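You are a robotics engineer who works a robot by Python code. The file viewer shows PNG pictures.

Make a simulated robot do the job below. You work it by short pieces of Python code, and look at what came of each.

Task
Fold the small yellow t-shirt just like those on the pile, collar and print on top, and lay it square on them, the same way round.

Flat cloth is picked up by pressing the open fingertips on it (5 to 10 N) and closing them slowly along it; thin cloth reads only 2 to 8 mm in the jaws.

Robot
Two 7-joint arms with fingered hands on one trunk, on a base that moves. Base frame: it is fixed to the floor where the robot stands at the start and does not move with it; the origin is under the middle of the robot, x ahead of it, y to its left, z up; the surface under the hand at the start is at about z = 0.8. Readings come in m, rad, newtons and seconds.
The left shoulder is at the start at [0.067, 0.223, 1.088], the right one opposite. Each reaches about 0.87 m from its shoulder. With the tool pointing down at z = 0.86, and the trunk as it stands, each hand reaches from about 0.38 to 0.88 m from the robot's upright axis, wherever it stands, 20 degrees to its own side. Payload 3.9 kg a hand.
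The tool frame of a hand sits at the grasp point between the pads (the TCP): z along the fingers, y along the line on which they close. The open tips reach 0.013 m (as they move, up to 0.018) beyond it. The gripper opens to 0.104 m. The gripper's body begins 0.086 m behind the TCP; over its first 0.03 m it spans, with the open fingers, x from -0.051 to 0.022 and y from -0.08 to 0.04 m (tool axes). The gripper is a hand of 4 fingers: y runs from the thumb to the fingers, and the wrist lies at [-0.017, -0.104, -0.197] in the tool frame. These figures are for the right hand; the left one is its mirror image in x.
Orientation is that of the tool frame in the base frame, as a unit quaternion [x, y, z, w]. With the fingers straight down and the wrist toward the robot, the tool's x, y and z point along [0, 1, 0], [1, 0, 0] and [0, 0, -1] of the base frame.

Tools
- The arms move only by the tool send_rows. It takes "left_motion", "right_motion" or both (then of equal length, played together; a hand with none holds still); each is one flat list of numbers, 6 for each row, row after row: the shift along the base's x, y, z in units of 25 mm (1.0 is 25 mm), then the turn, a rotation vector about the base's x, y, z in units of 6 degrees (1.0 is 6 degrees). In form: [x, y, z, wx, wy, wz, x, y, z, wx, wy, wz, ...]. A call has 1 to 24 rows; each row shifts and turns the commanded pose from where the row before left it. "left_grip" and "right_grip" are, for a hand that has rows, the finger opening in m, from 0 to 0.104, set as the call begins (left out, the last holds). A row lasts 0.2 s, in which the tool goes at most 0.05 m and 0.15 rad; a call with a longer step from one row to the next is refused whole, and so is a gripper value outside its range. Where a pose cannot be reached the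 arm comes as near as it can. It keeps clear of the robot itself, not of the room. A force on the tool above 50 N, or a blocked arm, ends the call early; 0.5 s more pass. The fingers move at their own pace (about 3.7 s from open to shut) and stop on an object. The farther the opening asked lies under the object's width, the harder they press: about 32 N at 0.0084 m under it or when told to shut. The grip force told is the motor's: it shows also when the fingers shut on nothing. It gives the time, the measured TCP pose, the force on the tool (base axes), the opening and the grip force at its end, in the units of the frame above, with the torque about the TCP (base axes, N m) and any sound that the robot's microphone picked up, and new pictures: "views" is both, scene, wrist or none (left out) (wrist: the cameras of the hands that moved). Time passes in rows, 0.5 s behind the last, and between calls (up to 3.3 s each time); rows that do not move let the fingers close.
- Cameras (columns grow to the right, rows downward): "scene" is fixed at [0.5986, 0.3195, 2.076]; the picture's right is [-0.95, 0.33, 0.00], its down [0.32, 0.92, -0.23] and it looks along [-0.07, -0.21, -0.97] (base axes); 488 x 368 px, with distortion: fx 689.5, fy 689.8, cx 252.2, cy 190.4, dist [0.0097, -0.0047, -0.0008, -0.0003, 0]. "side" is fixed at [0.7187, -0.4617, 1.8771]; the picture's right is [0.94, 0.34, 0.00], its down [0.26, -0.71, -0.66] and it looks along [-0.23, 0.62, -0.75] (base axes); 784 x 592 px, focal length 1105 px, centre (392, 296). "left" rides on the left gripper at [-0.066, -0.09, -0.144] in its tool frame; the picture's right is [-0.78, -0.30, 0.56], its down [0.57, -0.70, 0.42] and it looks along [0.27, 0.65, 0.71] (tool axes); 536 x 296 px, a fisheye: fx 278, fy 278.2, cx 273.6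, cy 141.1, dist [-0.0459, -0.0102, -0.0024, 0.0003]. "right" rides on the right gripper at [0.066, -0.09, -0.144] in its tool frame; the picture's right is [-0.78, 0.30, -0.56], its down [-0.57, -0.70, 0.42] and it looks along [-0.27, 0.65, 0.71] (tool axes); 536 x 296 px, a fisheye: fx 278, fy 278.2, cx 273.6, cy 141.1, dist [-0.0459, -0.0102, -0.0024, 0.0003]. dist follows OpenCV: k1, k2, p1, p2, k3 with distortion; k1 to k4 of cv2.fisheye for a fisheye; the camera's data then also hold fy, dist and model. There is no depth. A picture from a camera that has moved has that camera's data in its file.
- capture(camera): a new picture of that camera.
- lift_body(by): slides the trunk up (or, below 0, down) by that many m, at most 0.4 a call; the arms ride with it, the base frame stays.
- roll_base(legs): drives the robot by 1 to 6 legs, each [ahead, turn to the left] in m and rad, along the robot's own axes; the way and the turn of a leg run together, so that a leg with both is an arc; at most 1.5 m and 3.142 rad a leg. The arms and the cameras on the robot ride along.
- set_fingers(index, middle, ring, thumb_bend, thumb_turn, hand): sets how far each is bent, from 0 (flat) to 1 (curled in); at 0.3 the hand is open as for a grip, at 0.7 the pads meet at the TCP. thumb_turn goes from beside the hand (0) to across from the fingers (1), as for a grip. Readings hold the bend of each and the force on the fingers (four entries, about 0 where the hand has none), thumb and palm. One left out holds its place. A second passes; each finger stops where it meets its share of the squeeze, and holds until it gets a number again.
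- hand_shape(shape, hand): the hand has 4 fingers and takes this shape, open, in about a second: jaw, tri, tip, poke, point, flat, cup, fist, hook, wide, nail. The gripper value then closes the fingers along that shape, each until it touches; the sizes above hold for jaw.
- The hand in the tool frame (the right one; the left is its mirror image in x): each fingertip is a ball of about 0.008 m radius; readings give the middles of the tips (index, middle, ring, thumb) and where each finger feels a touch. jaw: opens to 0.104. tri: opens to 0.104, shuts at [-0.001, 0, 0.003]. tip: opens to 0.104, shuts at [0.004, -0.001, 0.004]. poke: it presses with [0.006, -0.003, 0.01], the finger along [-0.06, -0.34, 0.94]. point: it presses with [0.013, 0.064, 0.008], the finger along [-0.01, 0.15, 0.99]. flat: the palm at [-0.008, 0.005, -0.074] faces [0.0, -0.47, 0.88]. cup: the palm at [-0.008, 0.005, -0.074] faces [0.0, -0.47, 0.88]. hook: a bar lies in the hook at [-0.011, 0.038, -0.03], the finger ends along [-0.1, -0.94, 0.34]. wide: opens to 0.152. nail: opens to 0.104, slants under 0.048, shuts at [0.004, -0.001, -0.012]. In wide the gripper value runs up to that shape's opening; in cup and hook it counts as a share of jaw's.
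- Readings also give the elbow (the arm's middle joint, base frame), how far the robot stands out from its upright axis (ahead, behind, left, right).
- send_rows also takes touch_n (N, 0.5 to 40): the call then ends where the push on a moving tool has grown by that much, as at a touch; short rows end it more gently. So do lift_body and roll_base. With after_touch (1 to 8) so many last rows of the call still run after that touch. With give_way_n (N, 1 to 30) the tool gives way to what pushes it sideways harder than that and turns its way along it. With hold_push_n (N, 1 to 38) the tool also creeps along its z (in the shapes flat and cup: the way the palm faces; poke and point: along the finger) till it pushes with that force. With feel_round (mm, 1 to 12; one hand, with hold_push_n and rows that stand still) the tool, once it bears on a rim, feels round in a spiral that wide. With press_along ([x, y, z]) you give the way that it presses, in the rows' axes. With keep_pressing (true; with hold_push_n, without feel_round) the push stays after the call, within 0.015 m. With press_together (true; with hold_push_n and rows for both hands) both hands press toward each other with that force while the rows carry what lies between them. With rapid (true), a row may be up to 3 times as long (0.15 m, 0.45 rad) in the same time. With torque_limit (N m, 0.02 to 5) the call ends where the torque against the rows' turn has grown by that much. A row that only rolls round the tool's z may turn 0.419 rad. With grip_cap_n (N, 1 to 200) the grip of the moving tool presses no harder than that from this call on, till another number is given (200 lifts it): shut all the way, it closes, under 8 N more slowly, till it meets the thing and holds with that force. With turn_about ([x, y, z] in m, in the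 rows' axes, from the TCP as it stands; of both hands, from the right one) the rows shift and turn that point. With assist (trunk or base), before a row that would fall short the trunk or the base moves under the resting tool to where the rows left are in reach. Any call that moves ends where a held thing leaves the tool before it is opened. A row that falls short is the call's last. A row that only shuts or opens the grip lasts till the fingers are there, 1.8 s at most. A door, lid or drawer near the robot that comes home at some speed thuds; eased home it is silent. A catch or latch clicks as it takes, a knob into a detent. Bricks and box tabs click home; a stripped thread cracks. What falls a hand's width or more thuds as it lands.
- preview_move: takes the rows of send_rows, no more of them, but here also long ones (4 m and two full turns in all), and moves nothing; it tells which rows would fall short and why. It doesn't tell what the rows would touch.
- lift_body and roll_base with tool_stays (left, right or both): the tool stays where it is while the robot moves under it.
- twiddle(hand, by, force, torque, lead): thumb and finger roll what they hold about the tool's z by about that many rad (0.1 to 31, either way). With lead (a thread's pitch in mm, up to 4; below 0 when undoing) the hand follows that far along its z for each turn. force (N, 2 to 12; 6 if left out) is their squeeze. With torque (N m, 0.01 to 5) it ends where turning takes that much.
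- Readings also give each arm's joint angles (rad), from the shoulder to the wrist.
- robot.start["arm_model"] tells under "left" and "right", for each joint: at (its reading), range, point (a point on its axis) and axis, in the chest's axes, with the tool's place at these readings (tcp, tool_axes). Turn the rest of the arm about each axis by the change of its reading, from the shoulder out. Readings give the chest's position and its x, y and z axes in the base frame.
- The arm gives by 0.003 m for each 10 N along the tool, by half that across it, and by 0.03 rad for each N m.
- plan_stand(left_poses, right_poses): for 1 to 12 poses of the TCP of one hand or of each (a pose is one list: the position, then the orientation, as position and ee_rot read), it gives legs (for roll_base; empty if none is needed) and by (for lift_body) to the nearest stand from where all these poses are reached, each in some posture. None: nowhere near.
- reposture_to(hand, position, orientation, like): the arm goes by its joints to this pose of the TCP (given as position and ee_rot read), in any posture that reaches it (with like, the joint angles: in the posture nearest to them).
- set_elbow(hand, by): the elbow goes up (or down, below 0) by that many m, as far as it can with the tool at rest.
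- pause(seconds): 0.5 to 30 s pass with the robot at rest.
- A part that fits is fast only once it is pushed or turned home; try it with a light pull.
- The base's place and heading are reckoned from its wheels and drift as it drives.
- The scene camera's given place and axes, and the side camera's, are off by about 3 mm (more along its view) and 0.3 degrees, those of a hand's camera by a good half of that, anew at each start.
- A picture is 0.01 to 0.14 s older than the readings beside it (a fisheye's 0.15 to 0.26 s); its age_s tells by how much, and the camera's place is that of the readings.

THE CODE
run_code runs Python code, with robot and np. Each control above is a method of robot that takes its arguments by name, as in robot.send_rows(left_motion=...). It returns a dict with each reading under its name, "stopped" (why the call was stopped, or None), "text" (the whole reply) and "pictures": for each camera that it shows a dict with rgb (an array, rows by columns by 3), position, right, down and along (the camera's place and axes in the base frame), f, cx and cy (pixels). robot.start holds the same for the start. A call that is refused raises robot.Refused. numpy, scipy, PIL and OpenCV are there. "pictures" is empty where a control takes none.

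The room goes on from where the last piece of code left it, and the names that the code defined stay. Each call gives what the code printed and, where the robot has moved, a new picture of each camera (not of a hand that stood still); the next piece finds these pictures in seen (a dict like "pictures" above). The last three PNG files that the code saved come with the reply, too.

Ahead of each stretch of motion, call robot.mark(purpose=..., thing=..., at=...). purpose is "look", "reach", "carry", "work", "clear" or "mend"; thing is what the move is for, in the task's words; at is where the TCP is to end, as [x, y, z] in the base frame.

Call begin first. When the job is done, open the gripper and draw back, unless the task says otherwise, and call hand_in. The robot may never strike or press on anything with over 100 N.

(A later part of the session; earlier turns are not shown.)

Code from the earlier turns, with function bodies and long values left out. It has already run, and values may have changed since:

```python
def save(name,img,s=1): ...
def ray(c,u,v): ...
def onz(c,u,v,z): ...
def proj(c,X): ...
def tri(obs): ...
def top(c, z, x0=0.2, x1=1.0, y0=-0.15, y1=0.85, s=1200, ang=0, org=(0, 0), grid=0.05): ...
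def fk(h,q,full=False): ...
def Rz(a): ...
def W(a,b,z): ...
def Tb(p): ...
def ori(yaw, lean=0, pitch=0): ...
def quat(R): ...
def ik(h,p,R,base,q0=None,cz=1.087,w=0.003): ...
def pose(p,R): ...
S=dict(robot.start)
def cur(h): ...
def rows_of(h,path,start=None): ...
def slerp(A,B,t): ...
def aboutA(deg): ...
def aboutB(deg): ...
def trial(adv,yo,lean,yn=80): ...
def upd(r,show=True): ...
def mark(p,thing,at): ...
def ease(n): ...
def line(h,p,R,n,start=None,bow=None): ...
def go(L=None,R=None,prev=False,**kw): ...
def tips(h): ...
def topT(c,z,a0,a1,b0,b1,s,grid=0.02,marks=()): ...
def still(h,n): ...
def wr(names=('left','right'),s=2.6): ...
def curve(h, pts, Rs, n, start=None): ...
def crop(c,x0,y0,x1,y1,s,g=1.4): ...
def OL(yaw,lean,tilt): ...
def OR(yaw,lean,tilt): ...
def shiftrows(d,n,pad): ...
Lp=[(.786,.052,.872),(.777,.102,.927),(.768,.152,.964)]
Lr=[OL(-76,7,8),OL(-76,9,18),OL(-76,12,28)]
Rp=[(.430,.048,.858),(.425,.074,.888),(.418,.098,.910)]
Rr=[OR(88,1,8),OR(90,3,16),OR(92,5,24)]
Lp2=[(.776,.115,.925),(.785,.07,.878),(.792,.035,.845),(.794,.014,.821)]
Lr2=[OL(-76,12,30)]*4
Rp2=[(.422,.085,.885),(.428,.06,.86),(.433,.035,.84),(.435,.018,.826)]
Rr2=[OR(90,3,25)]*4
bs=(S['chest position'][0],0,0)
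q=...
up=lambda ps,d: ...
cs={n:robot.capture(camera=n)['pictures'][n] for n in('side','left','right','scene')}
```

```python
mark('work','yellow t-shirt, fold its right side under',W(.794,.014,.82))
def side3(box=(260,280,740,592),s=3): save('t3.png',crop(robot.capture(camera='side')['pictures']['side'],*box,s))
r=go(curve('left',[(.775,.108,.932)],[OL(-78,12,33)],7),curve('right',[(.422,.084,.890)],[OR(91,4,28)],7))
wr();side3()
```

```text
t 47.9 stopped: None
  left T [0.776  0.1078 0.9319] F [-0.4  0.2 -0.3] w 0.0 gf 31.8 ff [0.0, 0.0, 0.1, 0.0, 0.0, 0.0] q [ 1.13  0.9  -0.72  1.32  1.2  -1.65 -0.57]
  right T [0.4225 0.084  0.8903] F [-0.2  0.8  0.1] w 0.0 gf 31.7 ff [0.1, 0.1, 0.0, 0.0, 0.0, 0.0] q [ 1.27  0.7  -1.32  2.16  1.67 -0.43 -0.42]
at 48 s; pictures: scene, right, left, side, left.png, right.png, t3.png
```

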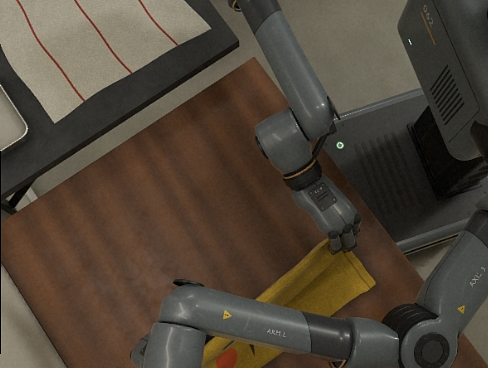

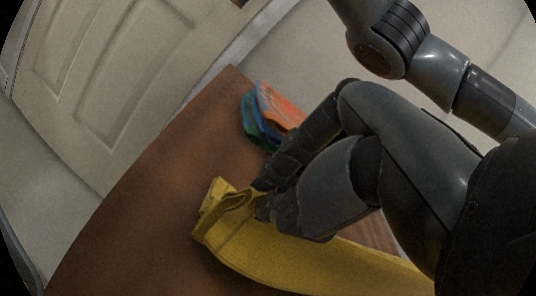

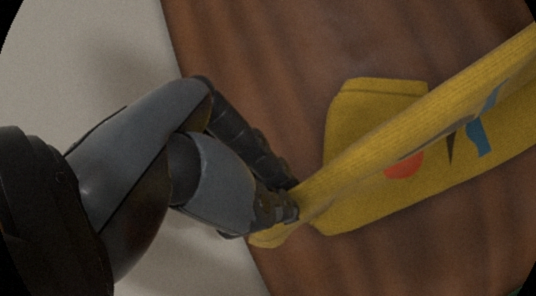

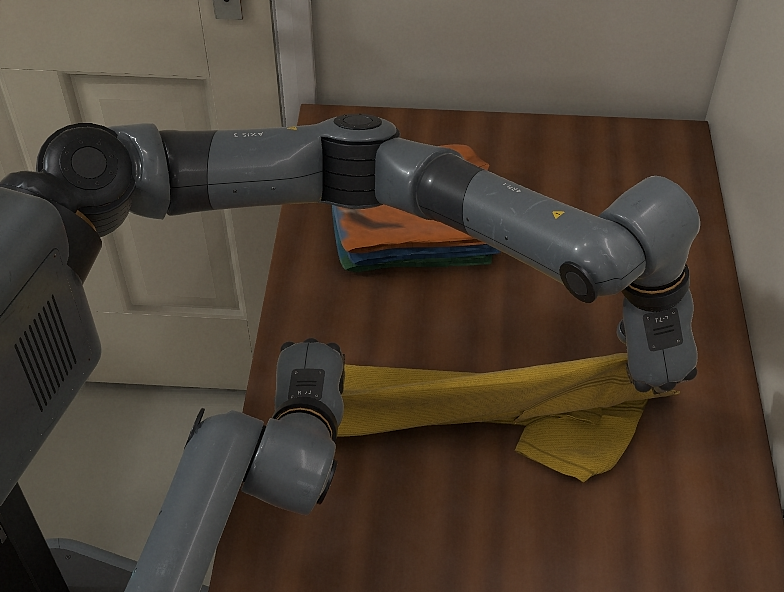

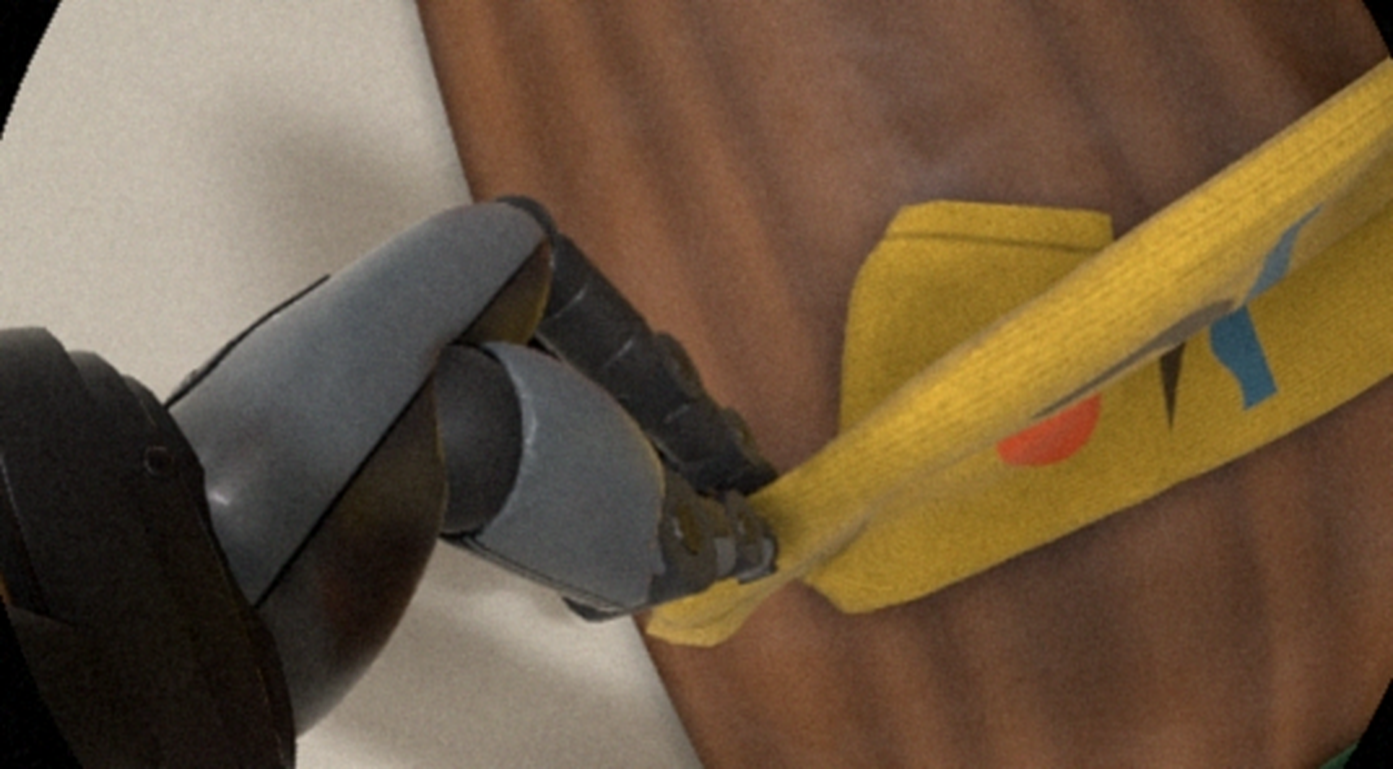

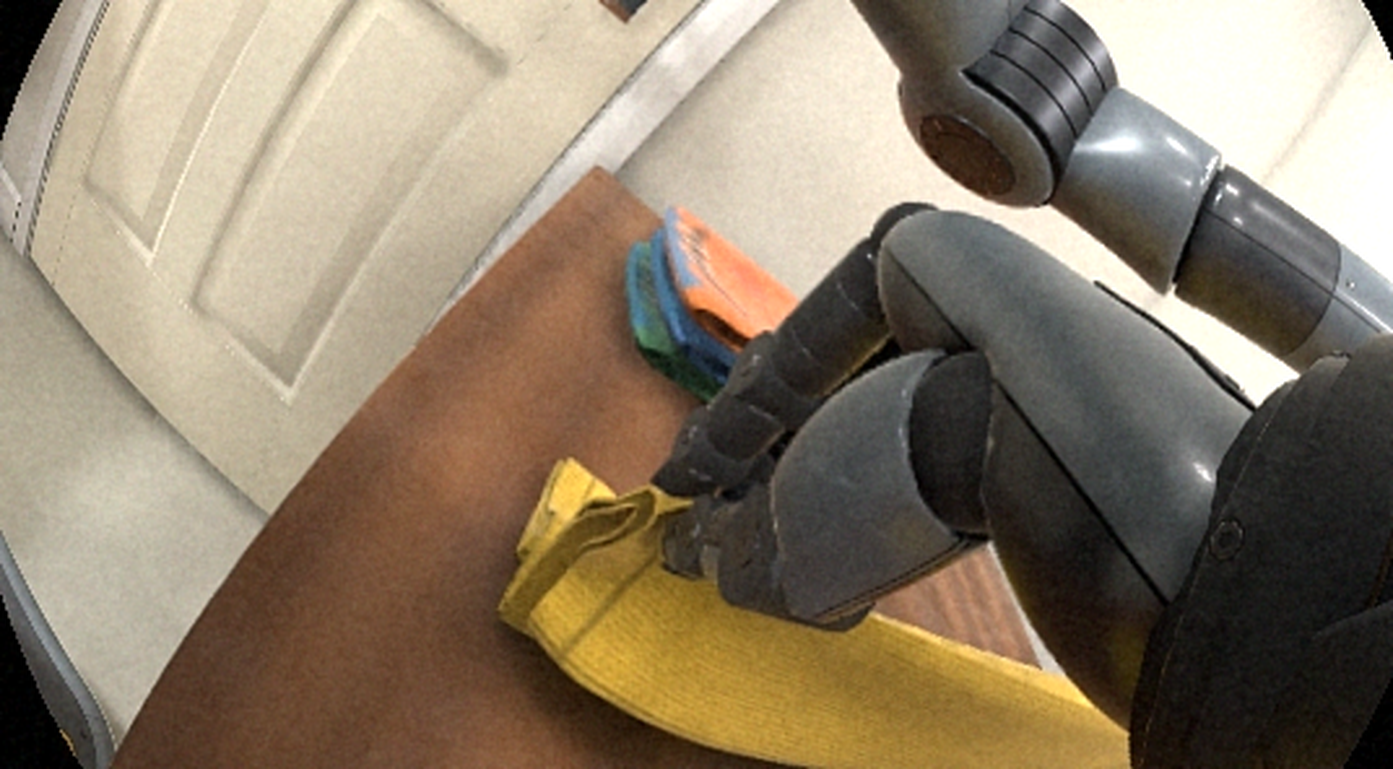

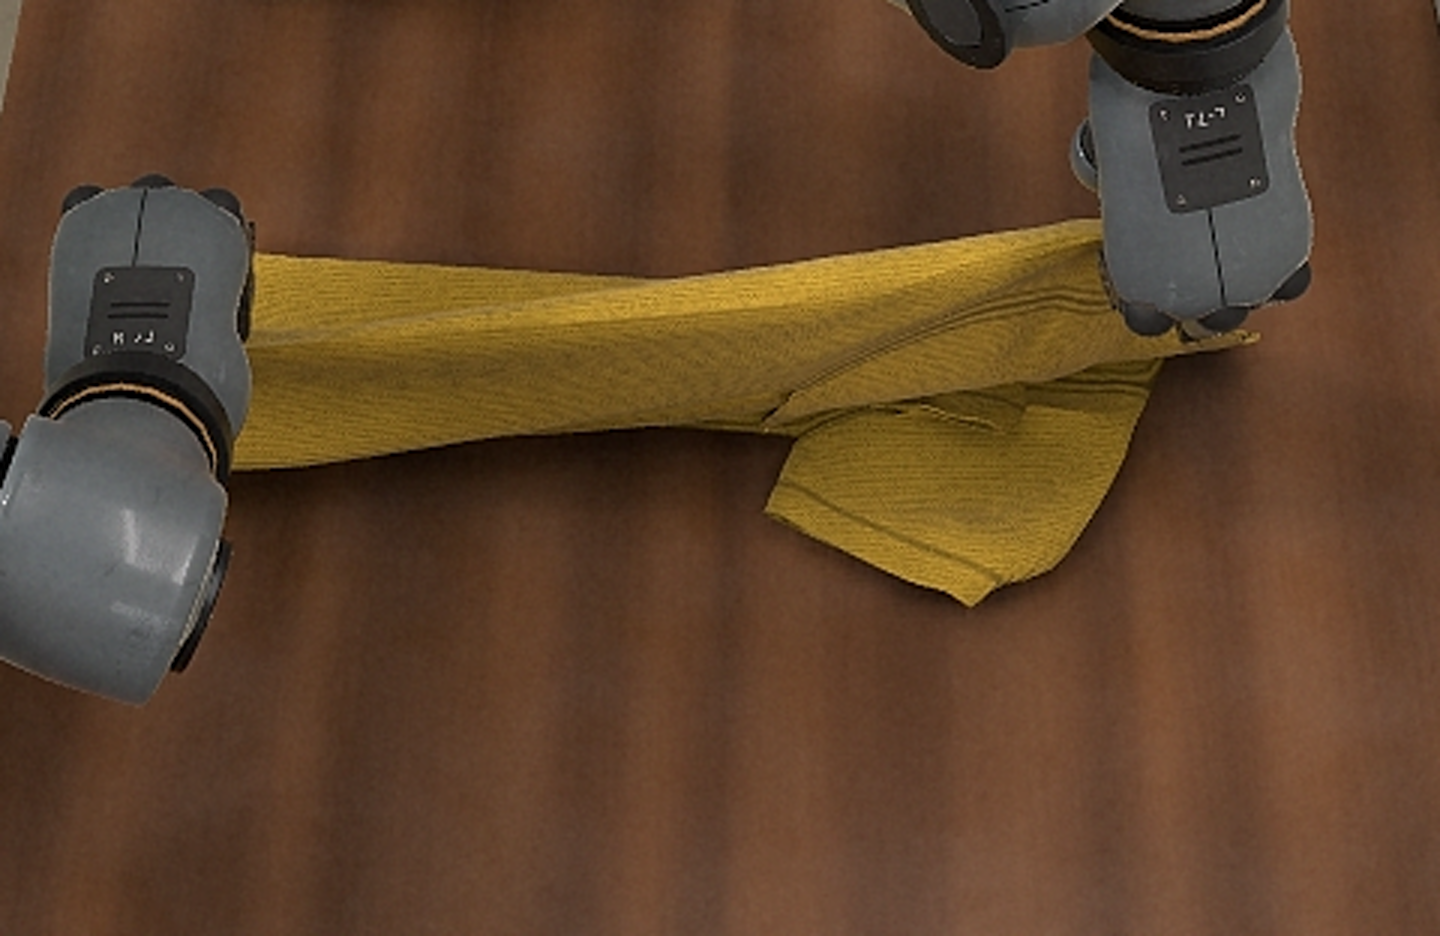

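```python
r=go(curve('left',[(.784,.076,.888)],[OL(-78,12,35)],6),curve('right',[(.427,.066,.866)],[OR(90,3,33)],6))
wr();side3()
```

```text
t 49.6 stopped: None
  left T [0.7838 0.0761 0.8866] F [-0.  -0.1 -0.3] w 0.0 gf 32.0 ff [0.0, 0.0, 0.1, 0.1, 0.1, 0.1] q [ 1.14  0.78 -0.8   1.2   1.12 -1.59 -0.56]
  right T [0.4263 0.066  0.865 ] F [-0.3  0.9 -0.1] w 0.0 gf 31.7 ff [0.1, 0.0, 0.0, 0.0, 0.0, 0.0] q [ 1.09  0.73 -1.25  2.14  1.82 -0.43 -0.67]
at 50 s; pictures: scene, right, left, side, left.png, right.png, t3.png
```

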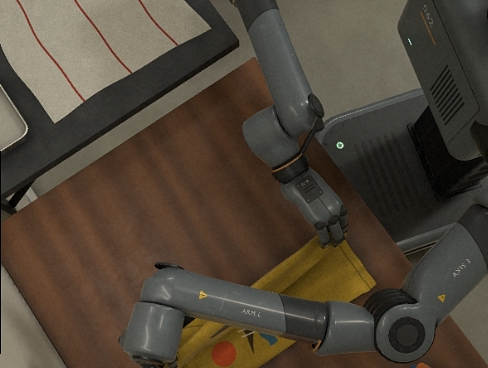

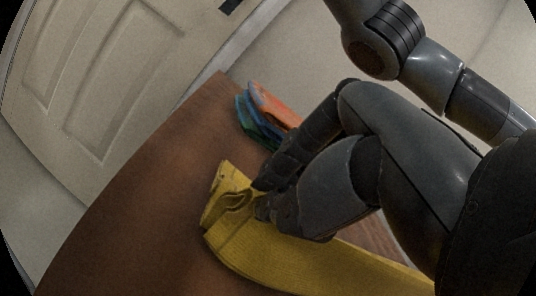

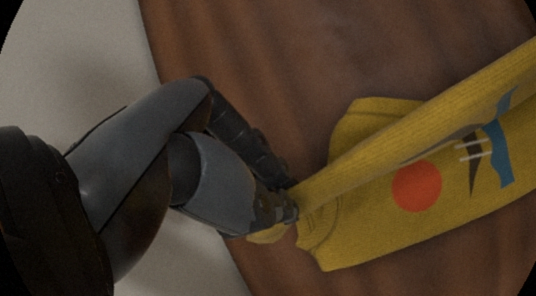

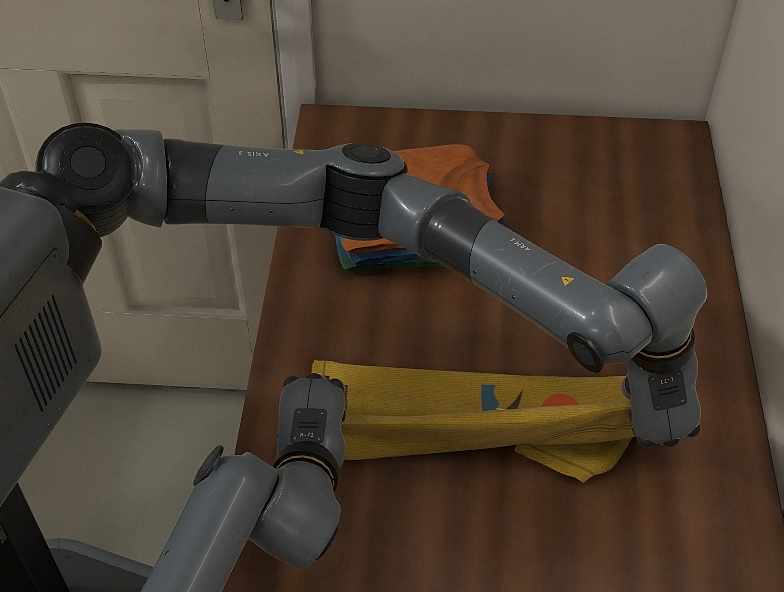

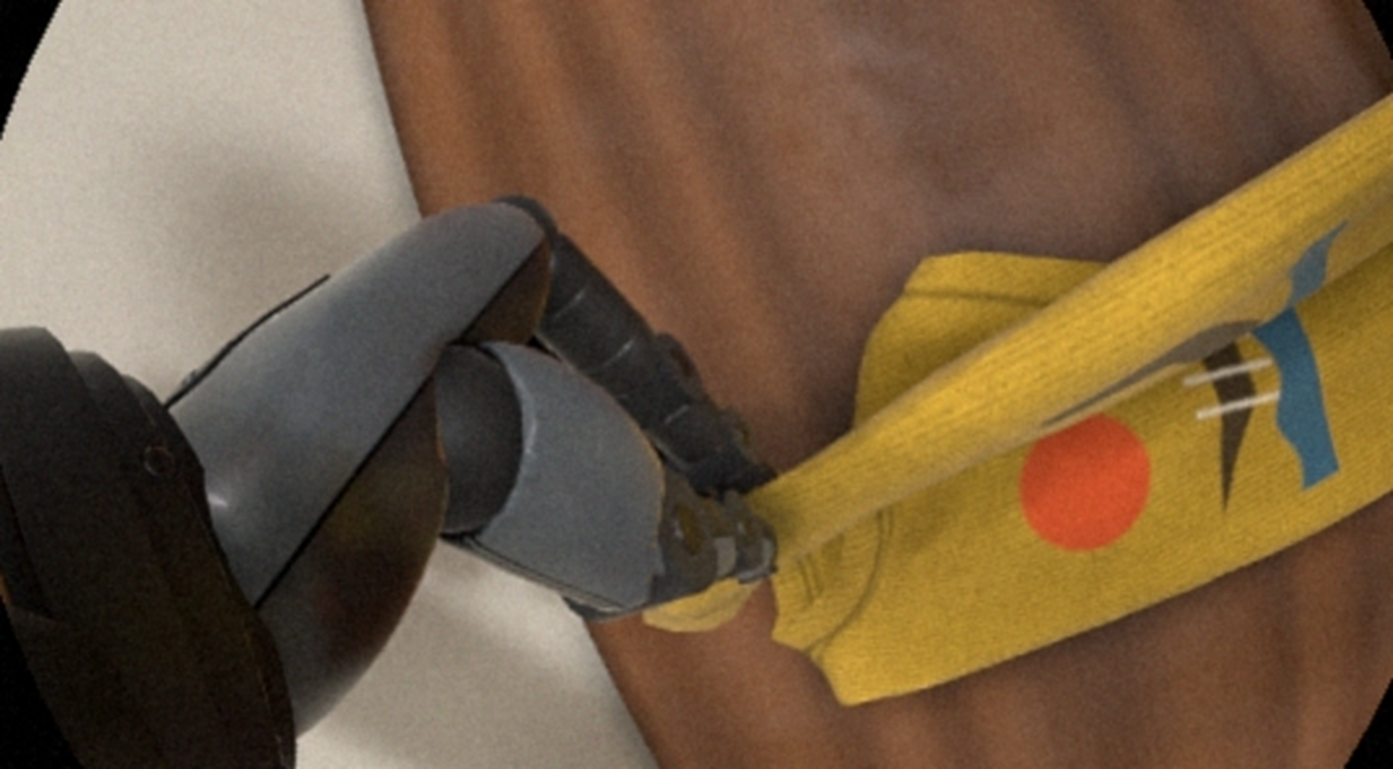

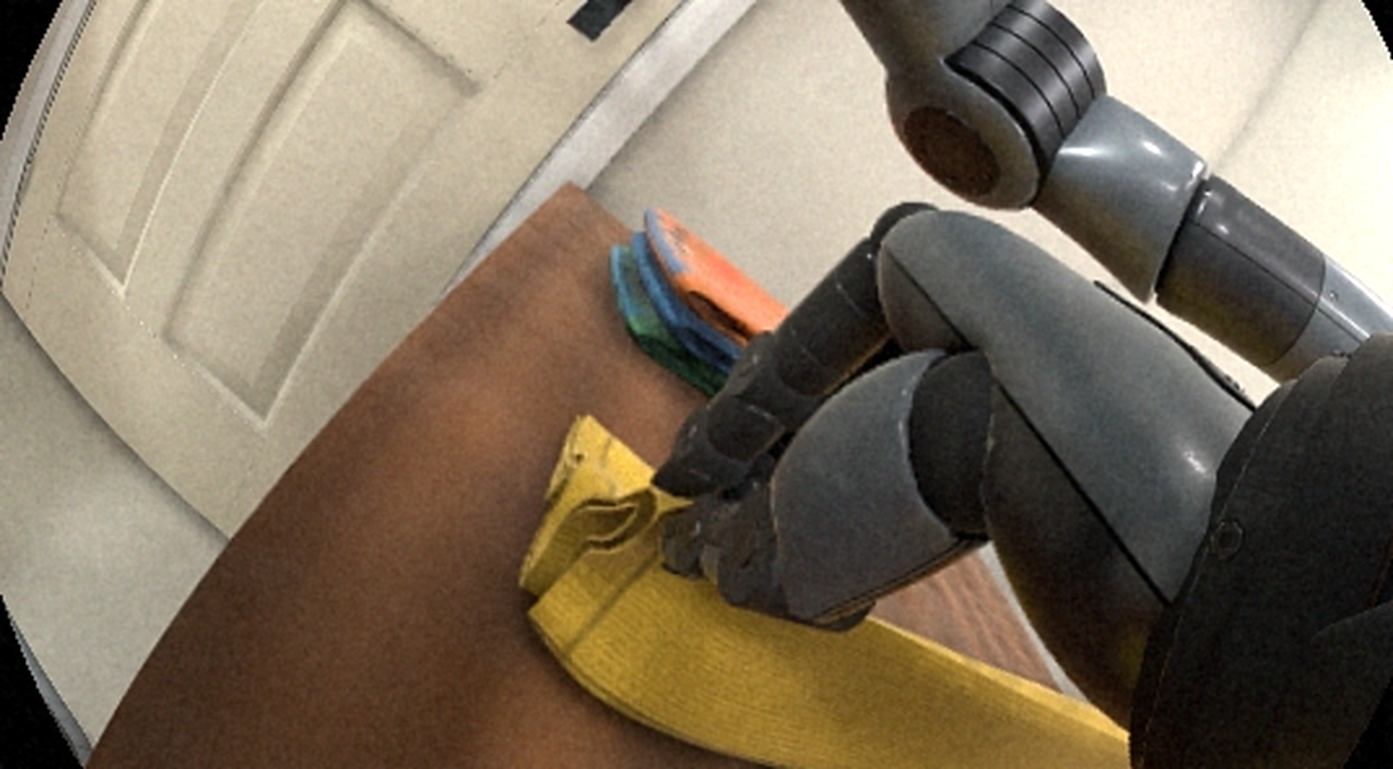

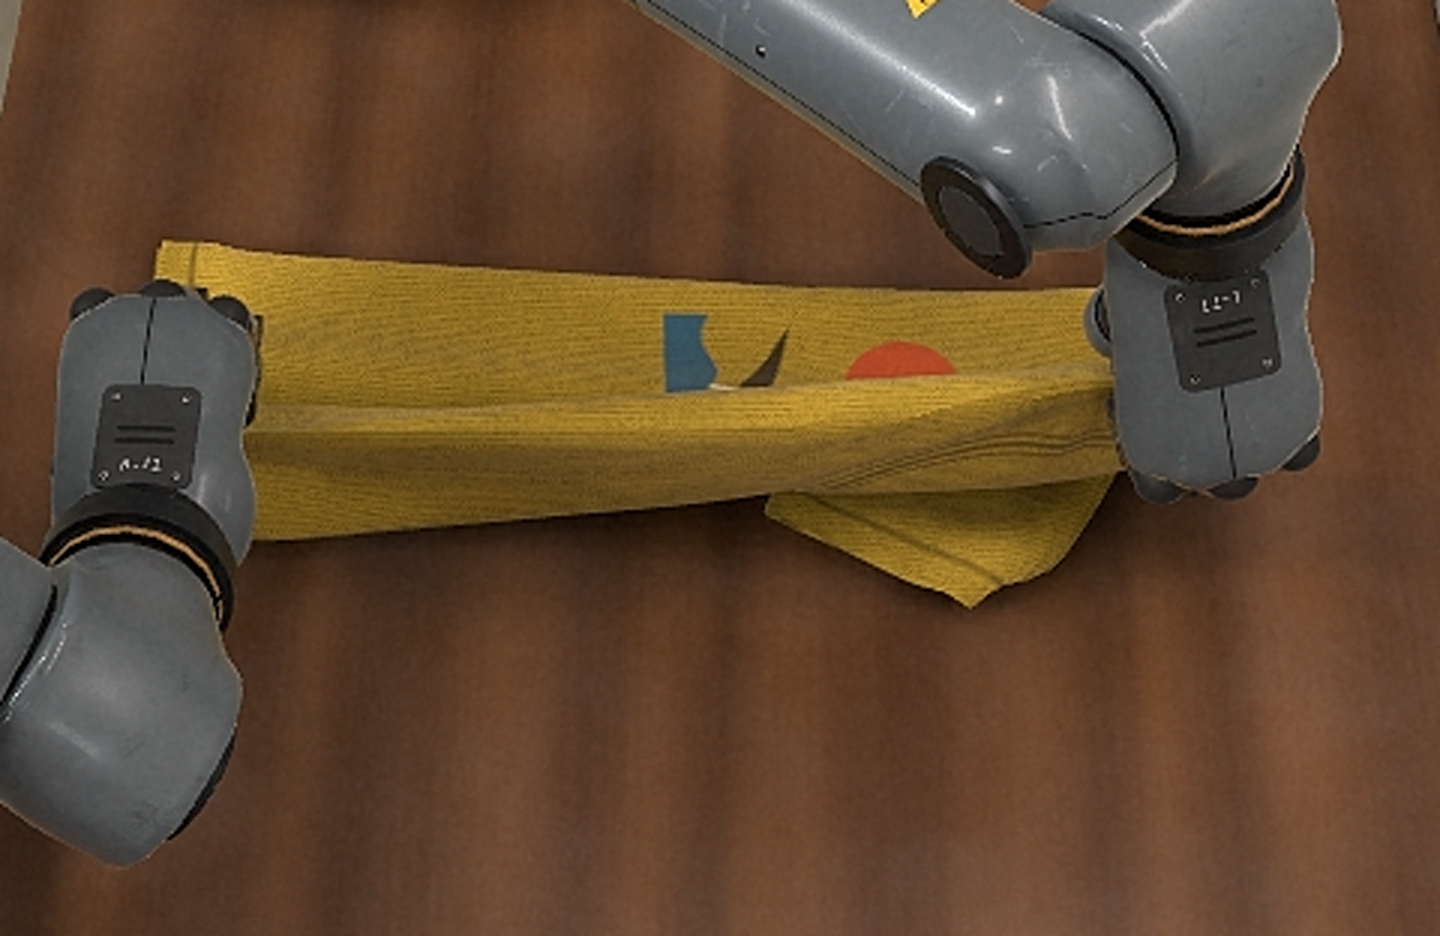

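```python
r=go(curve('left',[(.788,.050,.862)],[OL(-78,12,37)],6),curve('right',[(.429,.046,.851)],[OR(90,2,37)],6))
wr();side3()
```

```text
t 51.5 stopped: None
  left T [0.7873 0.0501 0.863 ] F [-0.3 -0.1 -0.3] w 0.0 gf 32.2 ff [0.0, 0.0, 0.0, 0.0, 0.0, 0.0] q [ 1.17  0.69 -0.86  1.11  1.08 -1.56 -0.54]
  right T [0.4294 0.0461 0.8519] F [-0.2  1.2  0.3] w 0.0 gf 31.6 ff [0.1, 0.1, 0.0, 0.0, 0.0, 0.0] q [ 0.93  0.74 -1.13  2.1   1.98 -0.53 -0.9 ]
at 52 s; pictures: scene, right, left, side, left.png, right.png, t3.png
```

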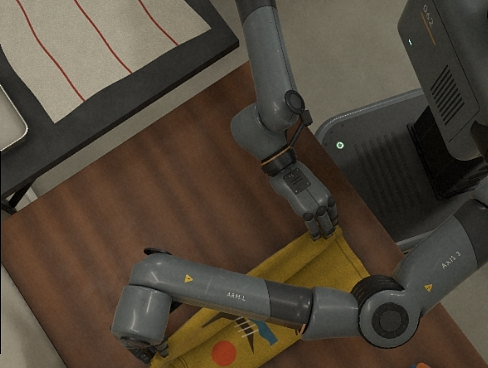

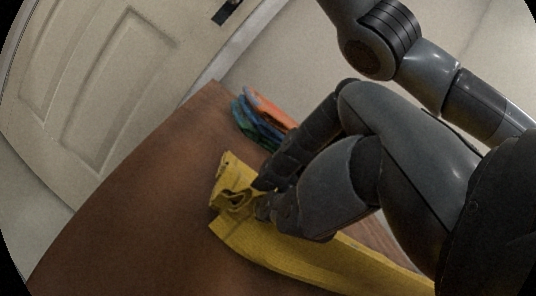

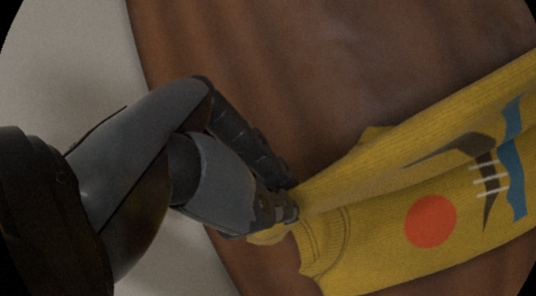

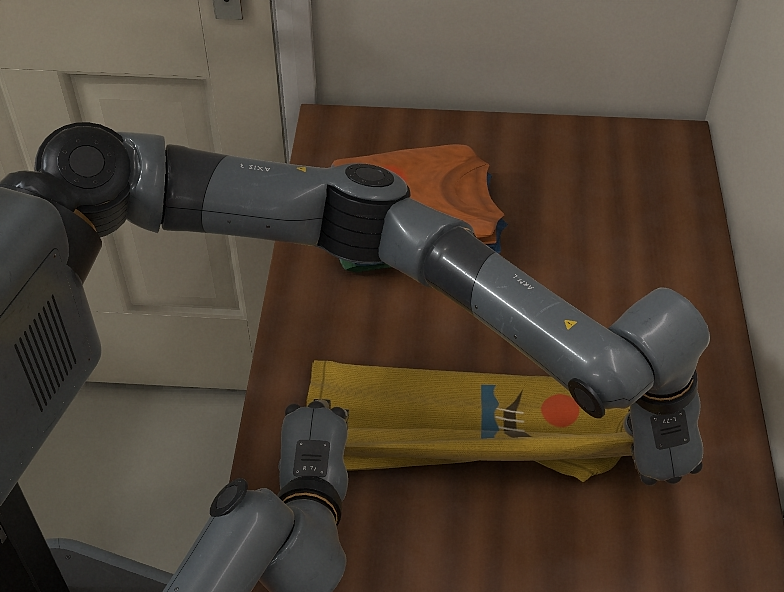

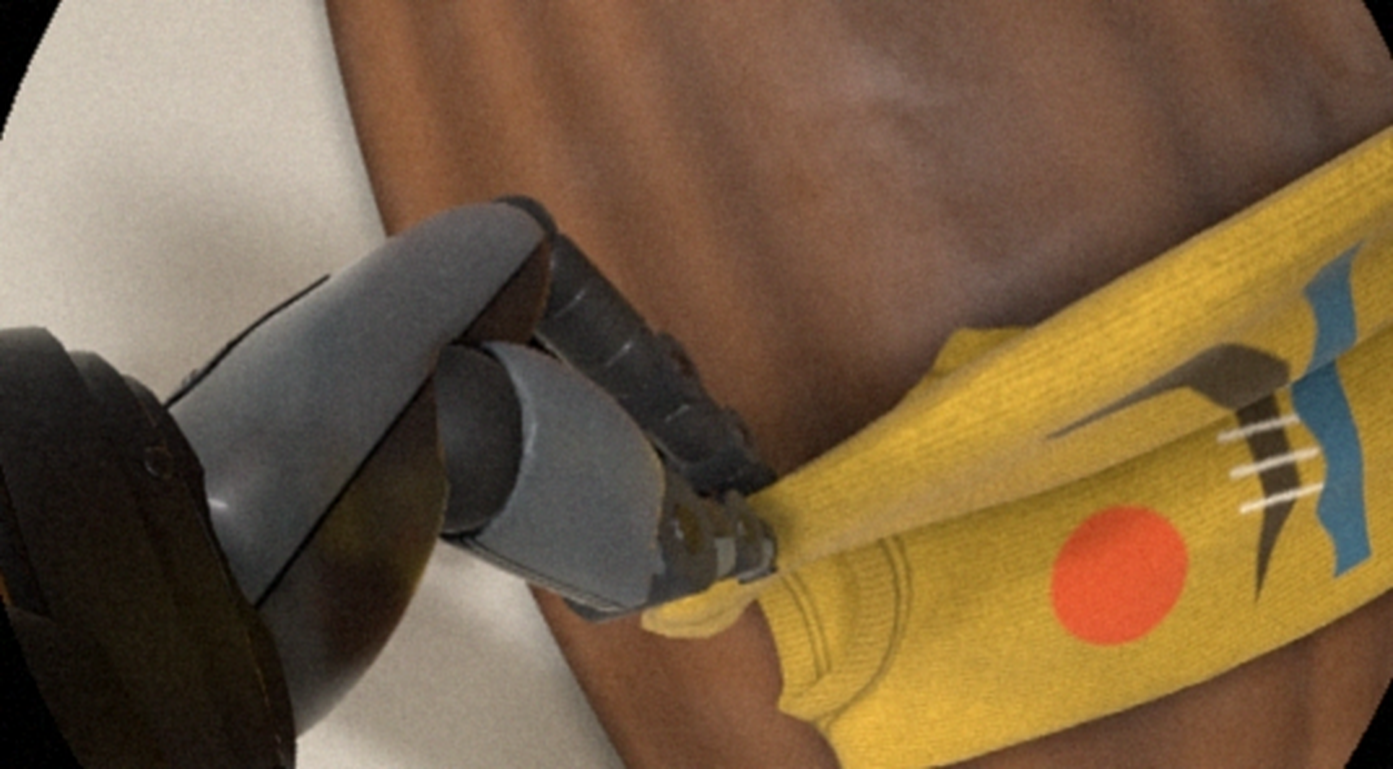

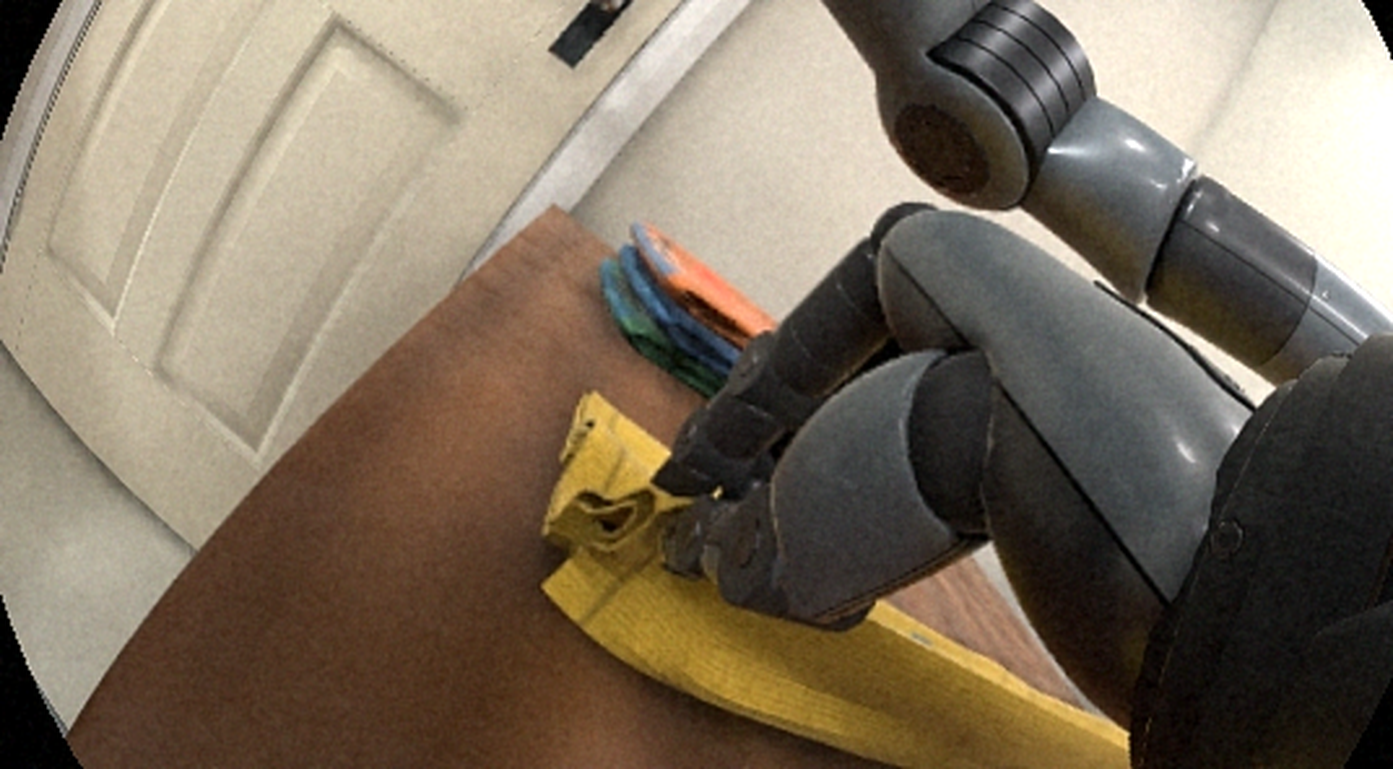

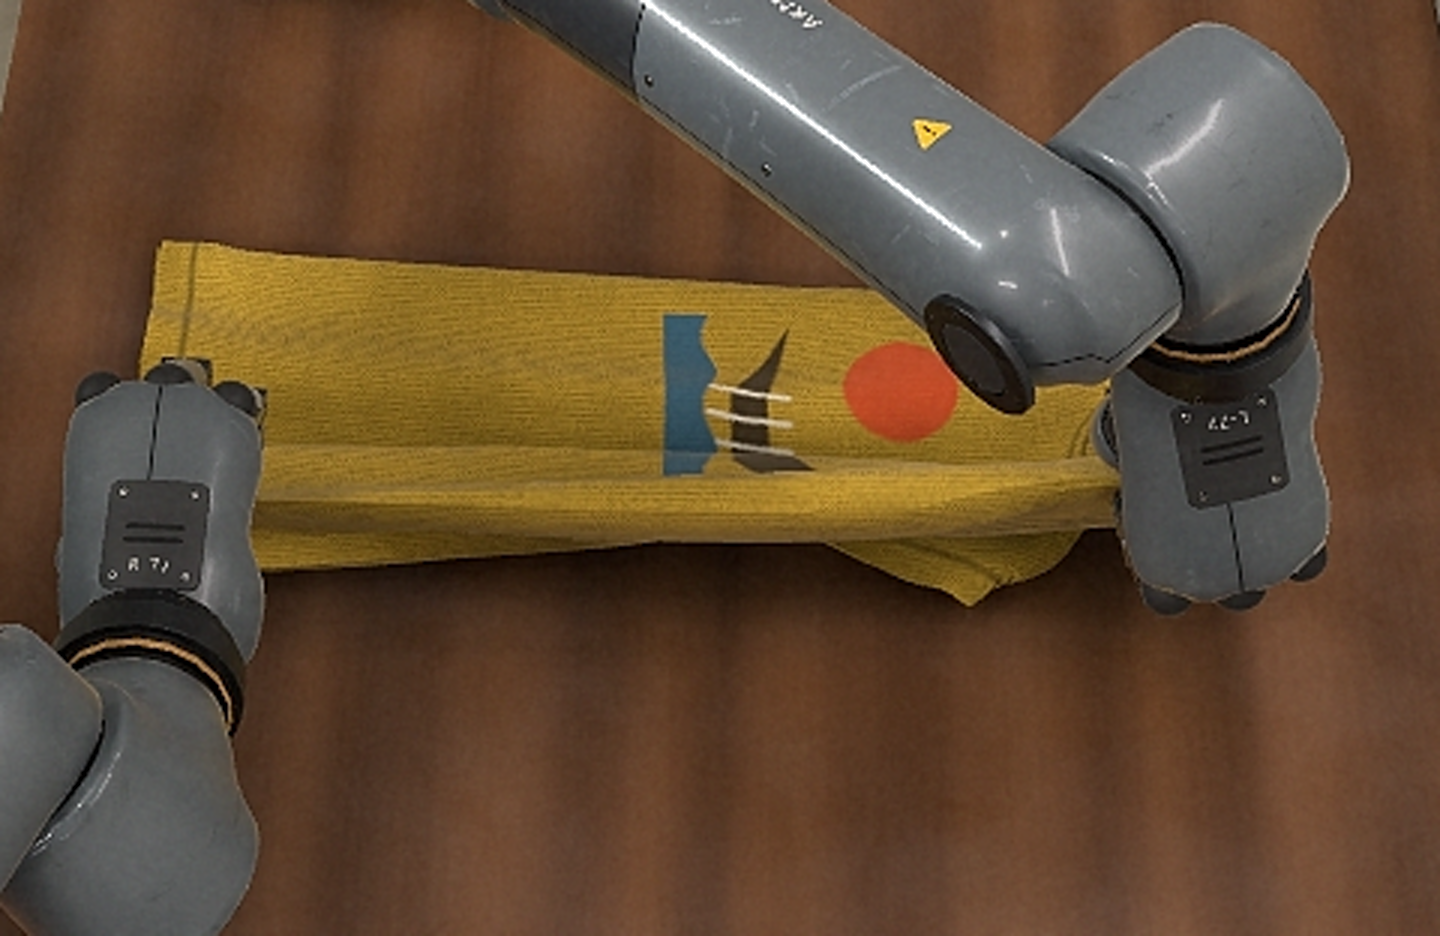

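```python
cs={n:robot.capture(camera=n)['pictures'][n] for n in('side','left','right','scene')}
for u,v in[(543,586),(600,645),(660,681),(720,712),(800,742),(880,765),(543,532),(568,548)]:
    print((u,v),[Tb(onz(cs['right'],u/2.6,v/2.6,z)).round(3) for z in(.805,.812,.82,.83)])
for u,v in[(270,572),(400,565),(520,554),(650,542)]:
    print((u,v),[Tb(onz(cs['side'],260+u/3,280+v/3,z)).round(3) for z in(.805,.812,.82,.83)])
print(Tb(cs['right']['position']))
save('t1.png',crop(cs['right'],180,140,440,296,5.5))
save('t2.png',crop(cs['scene'],140,200,420,368,5))
```

```text
(543, 586) [array([0.412, 0.049, 0.805]), array([0.408, 0.039, 0.812]), array([0.404, 0.026, 0.82 ]), array([0.399, 0.011, 0.83 ])]
(600, 645) [array([0.431, 0.039, 0.805]), array([0.426, 0.029, 0.812]), array([0.421, 0.017, 0.82 ]), array([0.414, 0.003, 0.83 ])]
(660, 681) [array([0.452, 0.038, 0.805]), array([0.445, 0.028, 0.812]), array([0.438, 0.016, 0.82 ]), array([0.43 , 0.002, 0.83 ])]
(720, 712) [array([0.474, 0.038, 0.805]), array([0.466, 0.028, 0.812]), array([0.457, 0.016, 0.82 ]), array([0.447, 0.002, 0.83 ])]
(800, 742) [array([0.508, 0.042, 0.805]), array([0.498, 0.032, 0.812]), array([0.487, 0.02 , 0.82 ]), array([0.473, 0.005, 0.83 ])]
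(880, 765) [array([0.552, 0.05 , 0.805]), array([0.539, 0.039, 0.812]), array([0.525, 0.026, 0.82 ]), array([0.506, 0.011, 0.83 ])]
(543, 532) [array([0.408, 0.075, 0.805]), array([0.405, 0.062, 0.812]), array([0.402, 0.048, 0.82 ]), array([0.397, 0.03 , 0.83 ])]
(568, 548) [array([0.418, 0.075, 0.805]), array([0.414, 0.063, 0.812]), array([0.41 , 0.048, 0.82 ]), array([0.404, 0.031, 0.83 ])]
(270, 572) [array([0.47 , 0.034, 0.805]), array([0.47 , 0.03 , 0.812]), array([0.471, 0.025, 0.82 ]), array([0.472, 0.018, 0.83 ])]
(400, 565) [array([0.519, 0.041, 0.805]), array([0.519, 0.036, 0.812]), array([0.519, 0.031, 0.82 ]), array([0.52 , 0.025, 0.83 ])]
(520, 554) [array([0.564, 0.049, 0.805]), array([0.564, 0.044, 0.812]), array([0.564, 0.039, 0.82 ]), array([0.564, 0.033, 0.83 ])]
(650, 542) [array([0.613, 0.057, 0.805]), array([0.613, 0.053, 0.812]), array([0.612, 0.048, 0.82 ]), array([0.612, 0.041, 0.83 ])]
[ 0.36056163 -0.11139969  0.9094    ]
at 52 s; pictures: t1.png, t2.png
```

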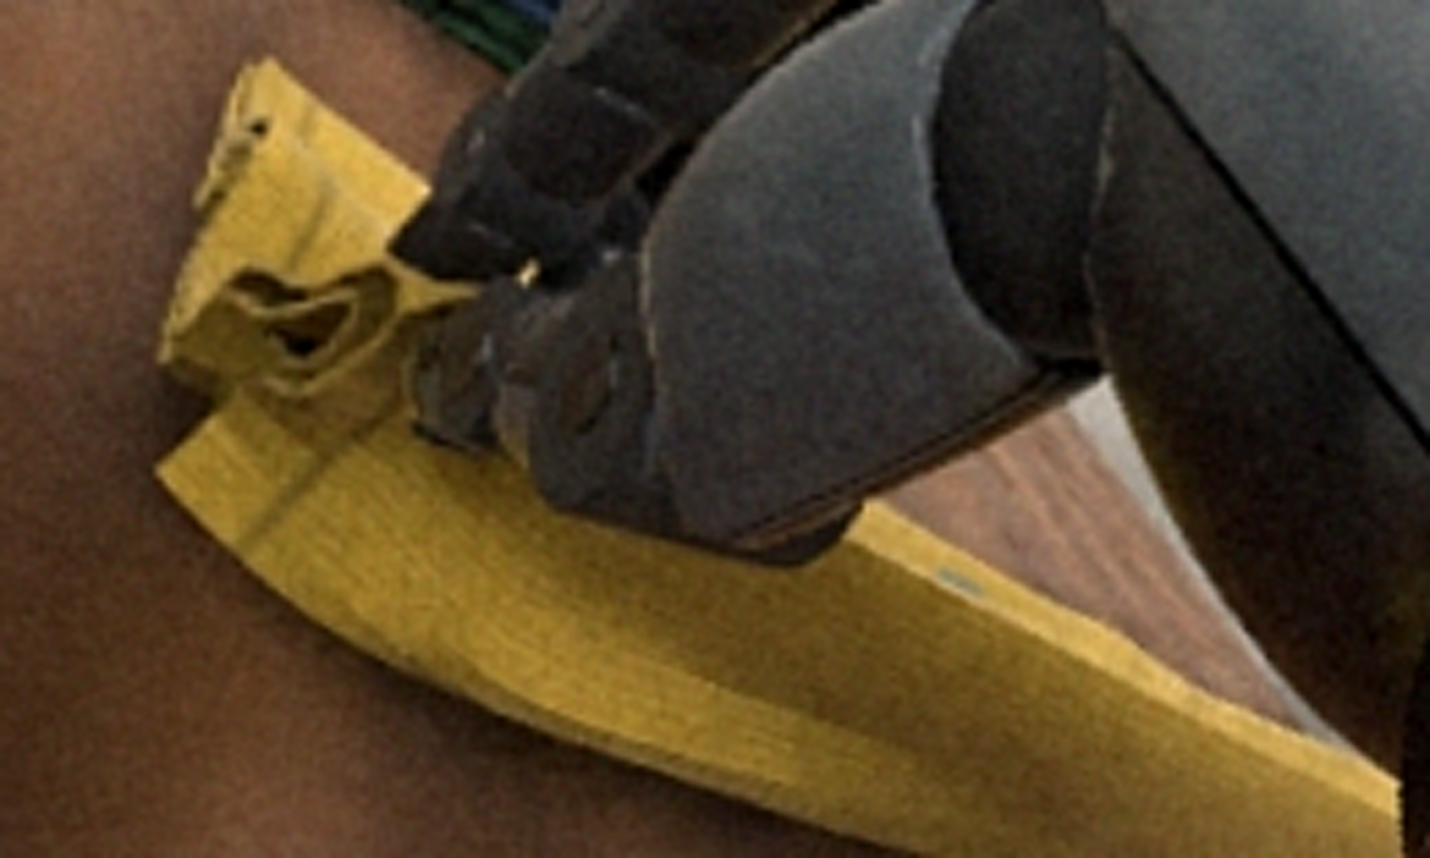

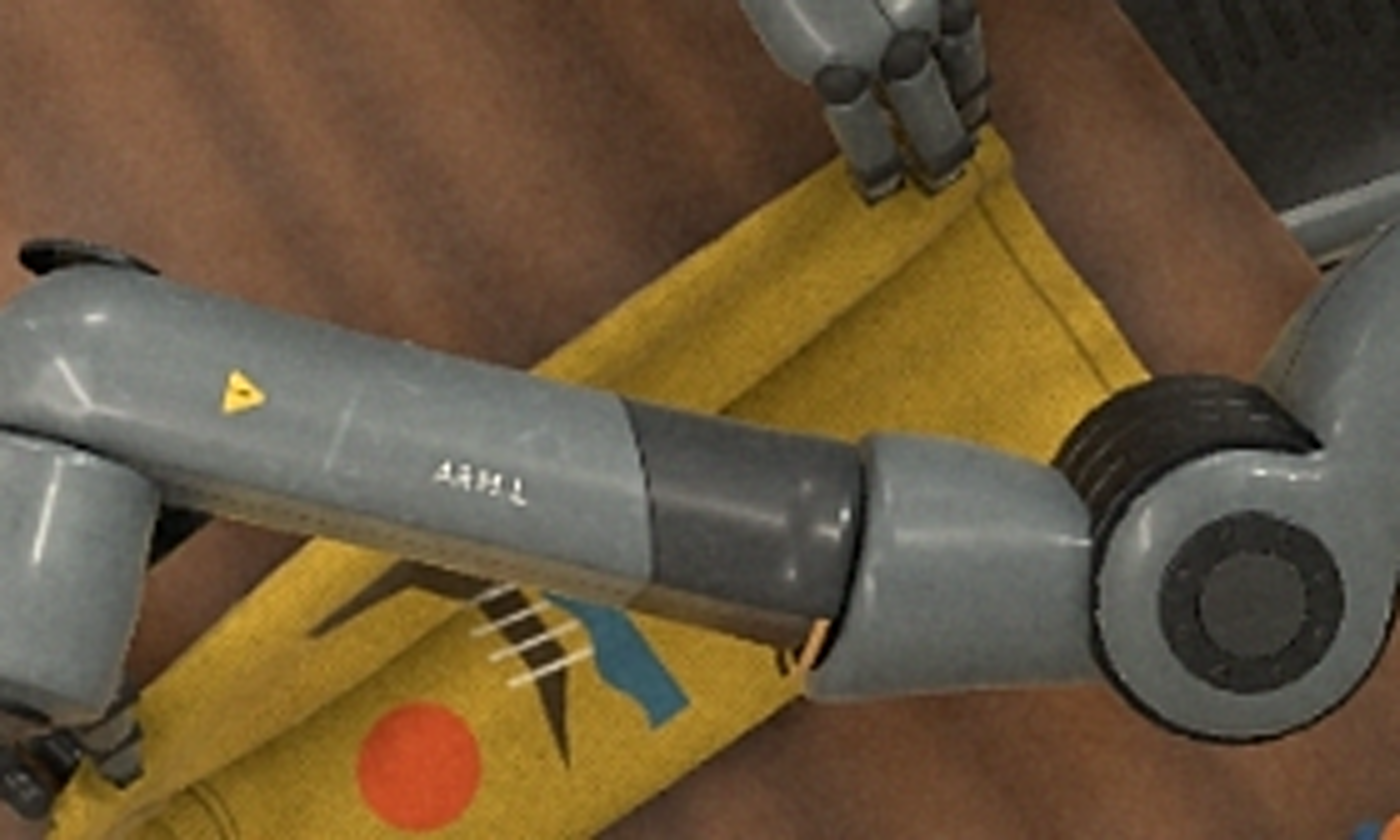

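```python
r=go(curve('left',[(.790,.030,.852)],[OL(-78,12,37)],7),curve('right',[(.431,.012,.856)],[OR(90,2,37)],7))
wr();side3()
```

```text
t 53.5 stopped: None
  left T [0.7911 0.0302 0.8522] F [-0.6  0.3 -0.4] w 0.0 gf 32.3 ff [0.0, 0.0, 0.0, 0.0, 0.0, 0.0] q [ 1.2   0.62 -0.88  1.01  1.07 -1.53 -0.55]
  right T [0.4314 0.012  0.8554] F [-0.3  0.8  0.1] w 0.0 gf 32.1 ff [0.0, 0.0, 0.0, 0.0, 0.0, 0.0] q [ 0.88  0.82 -1.05  2.11  2.07 -0.61 -0.99]
at 54 s; pictures: scene, right, left, side, left.png, right.png, t3.png
```

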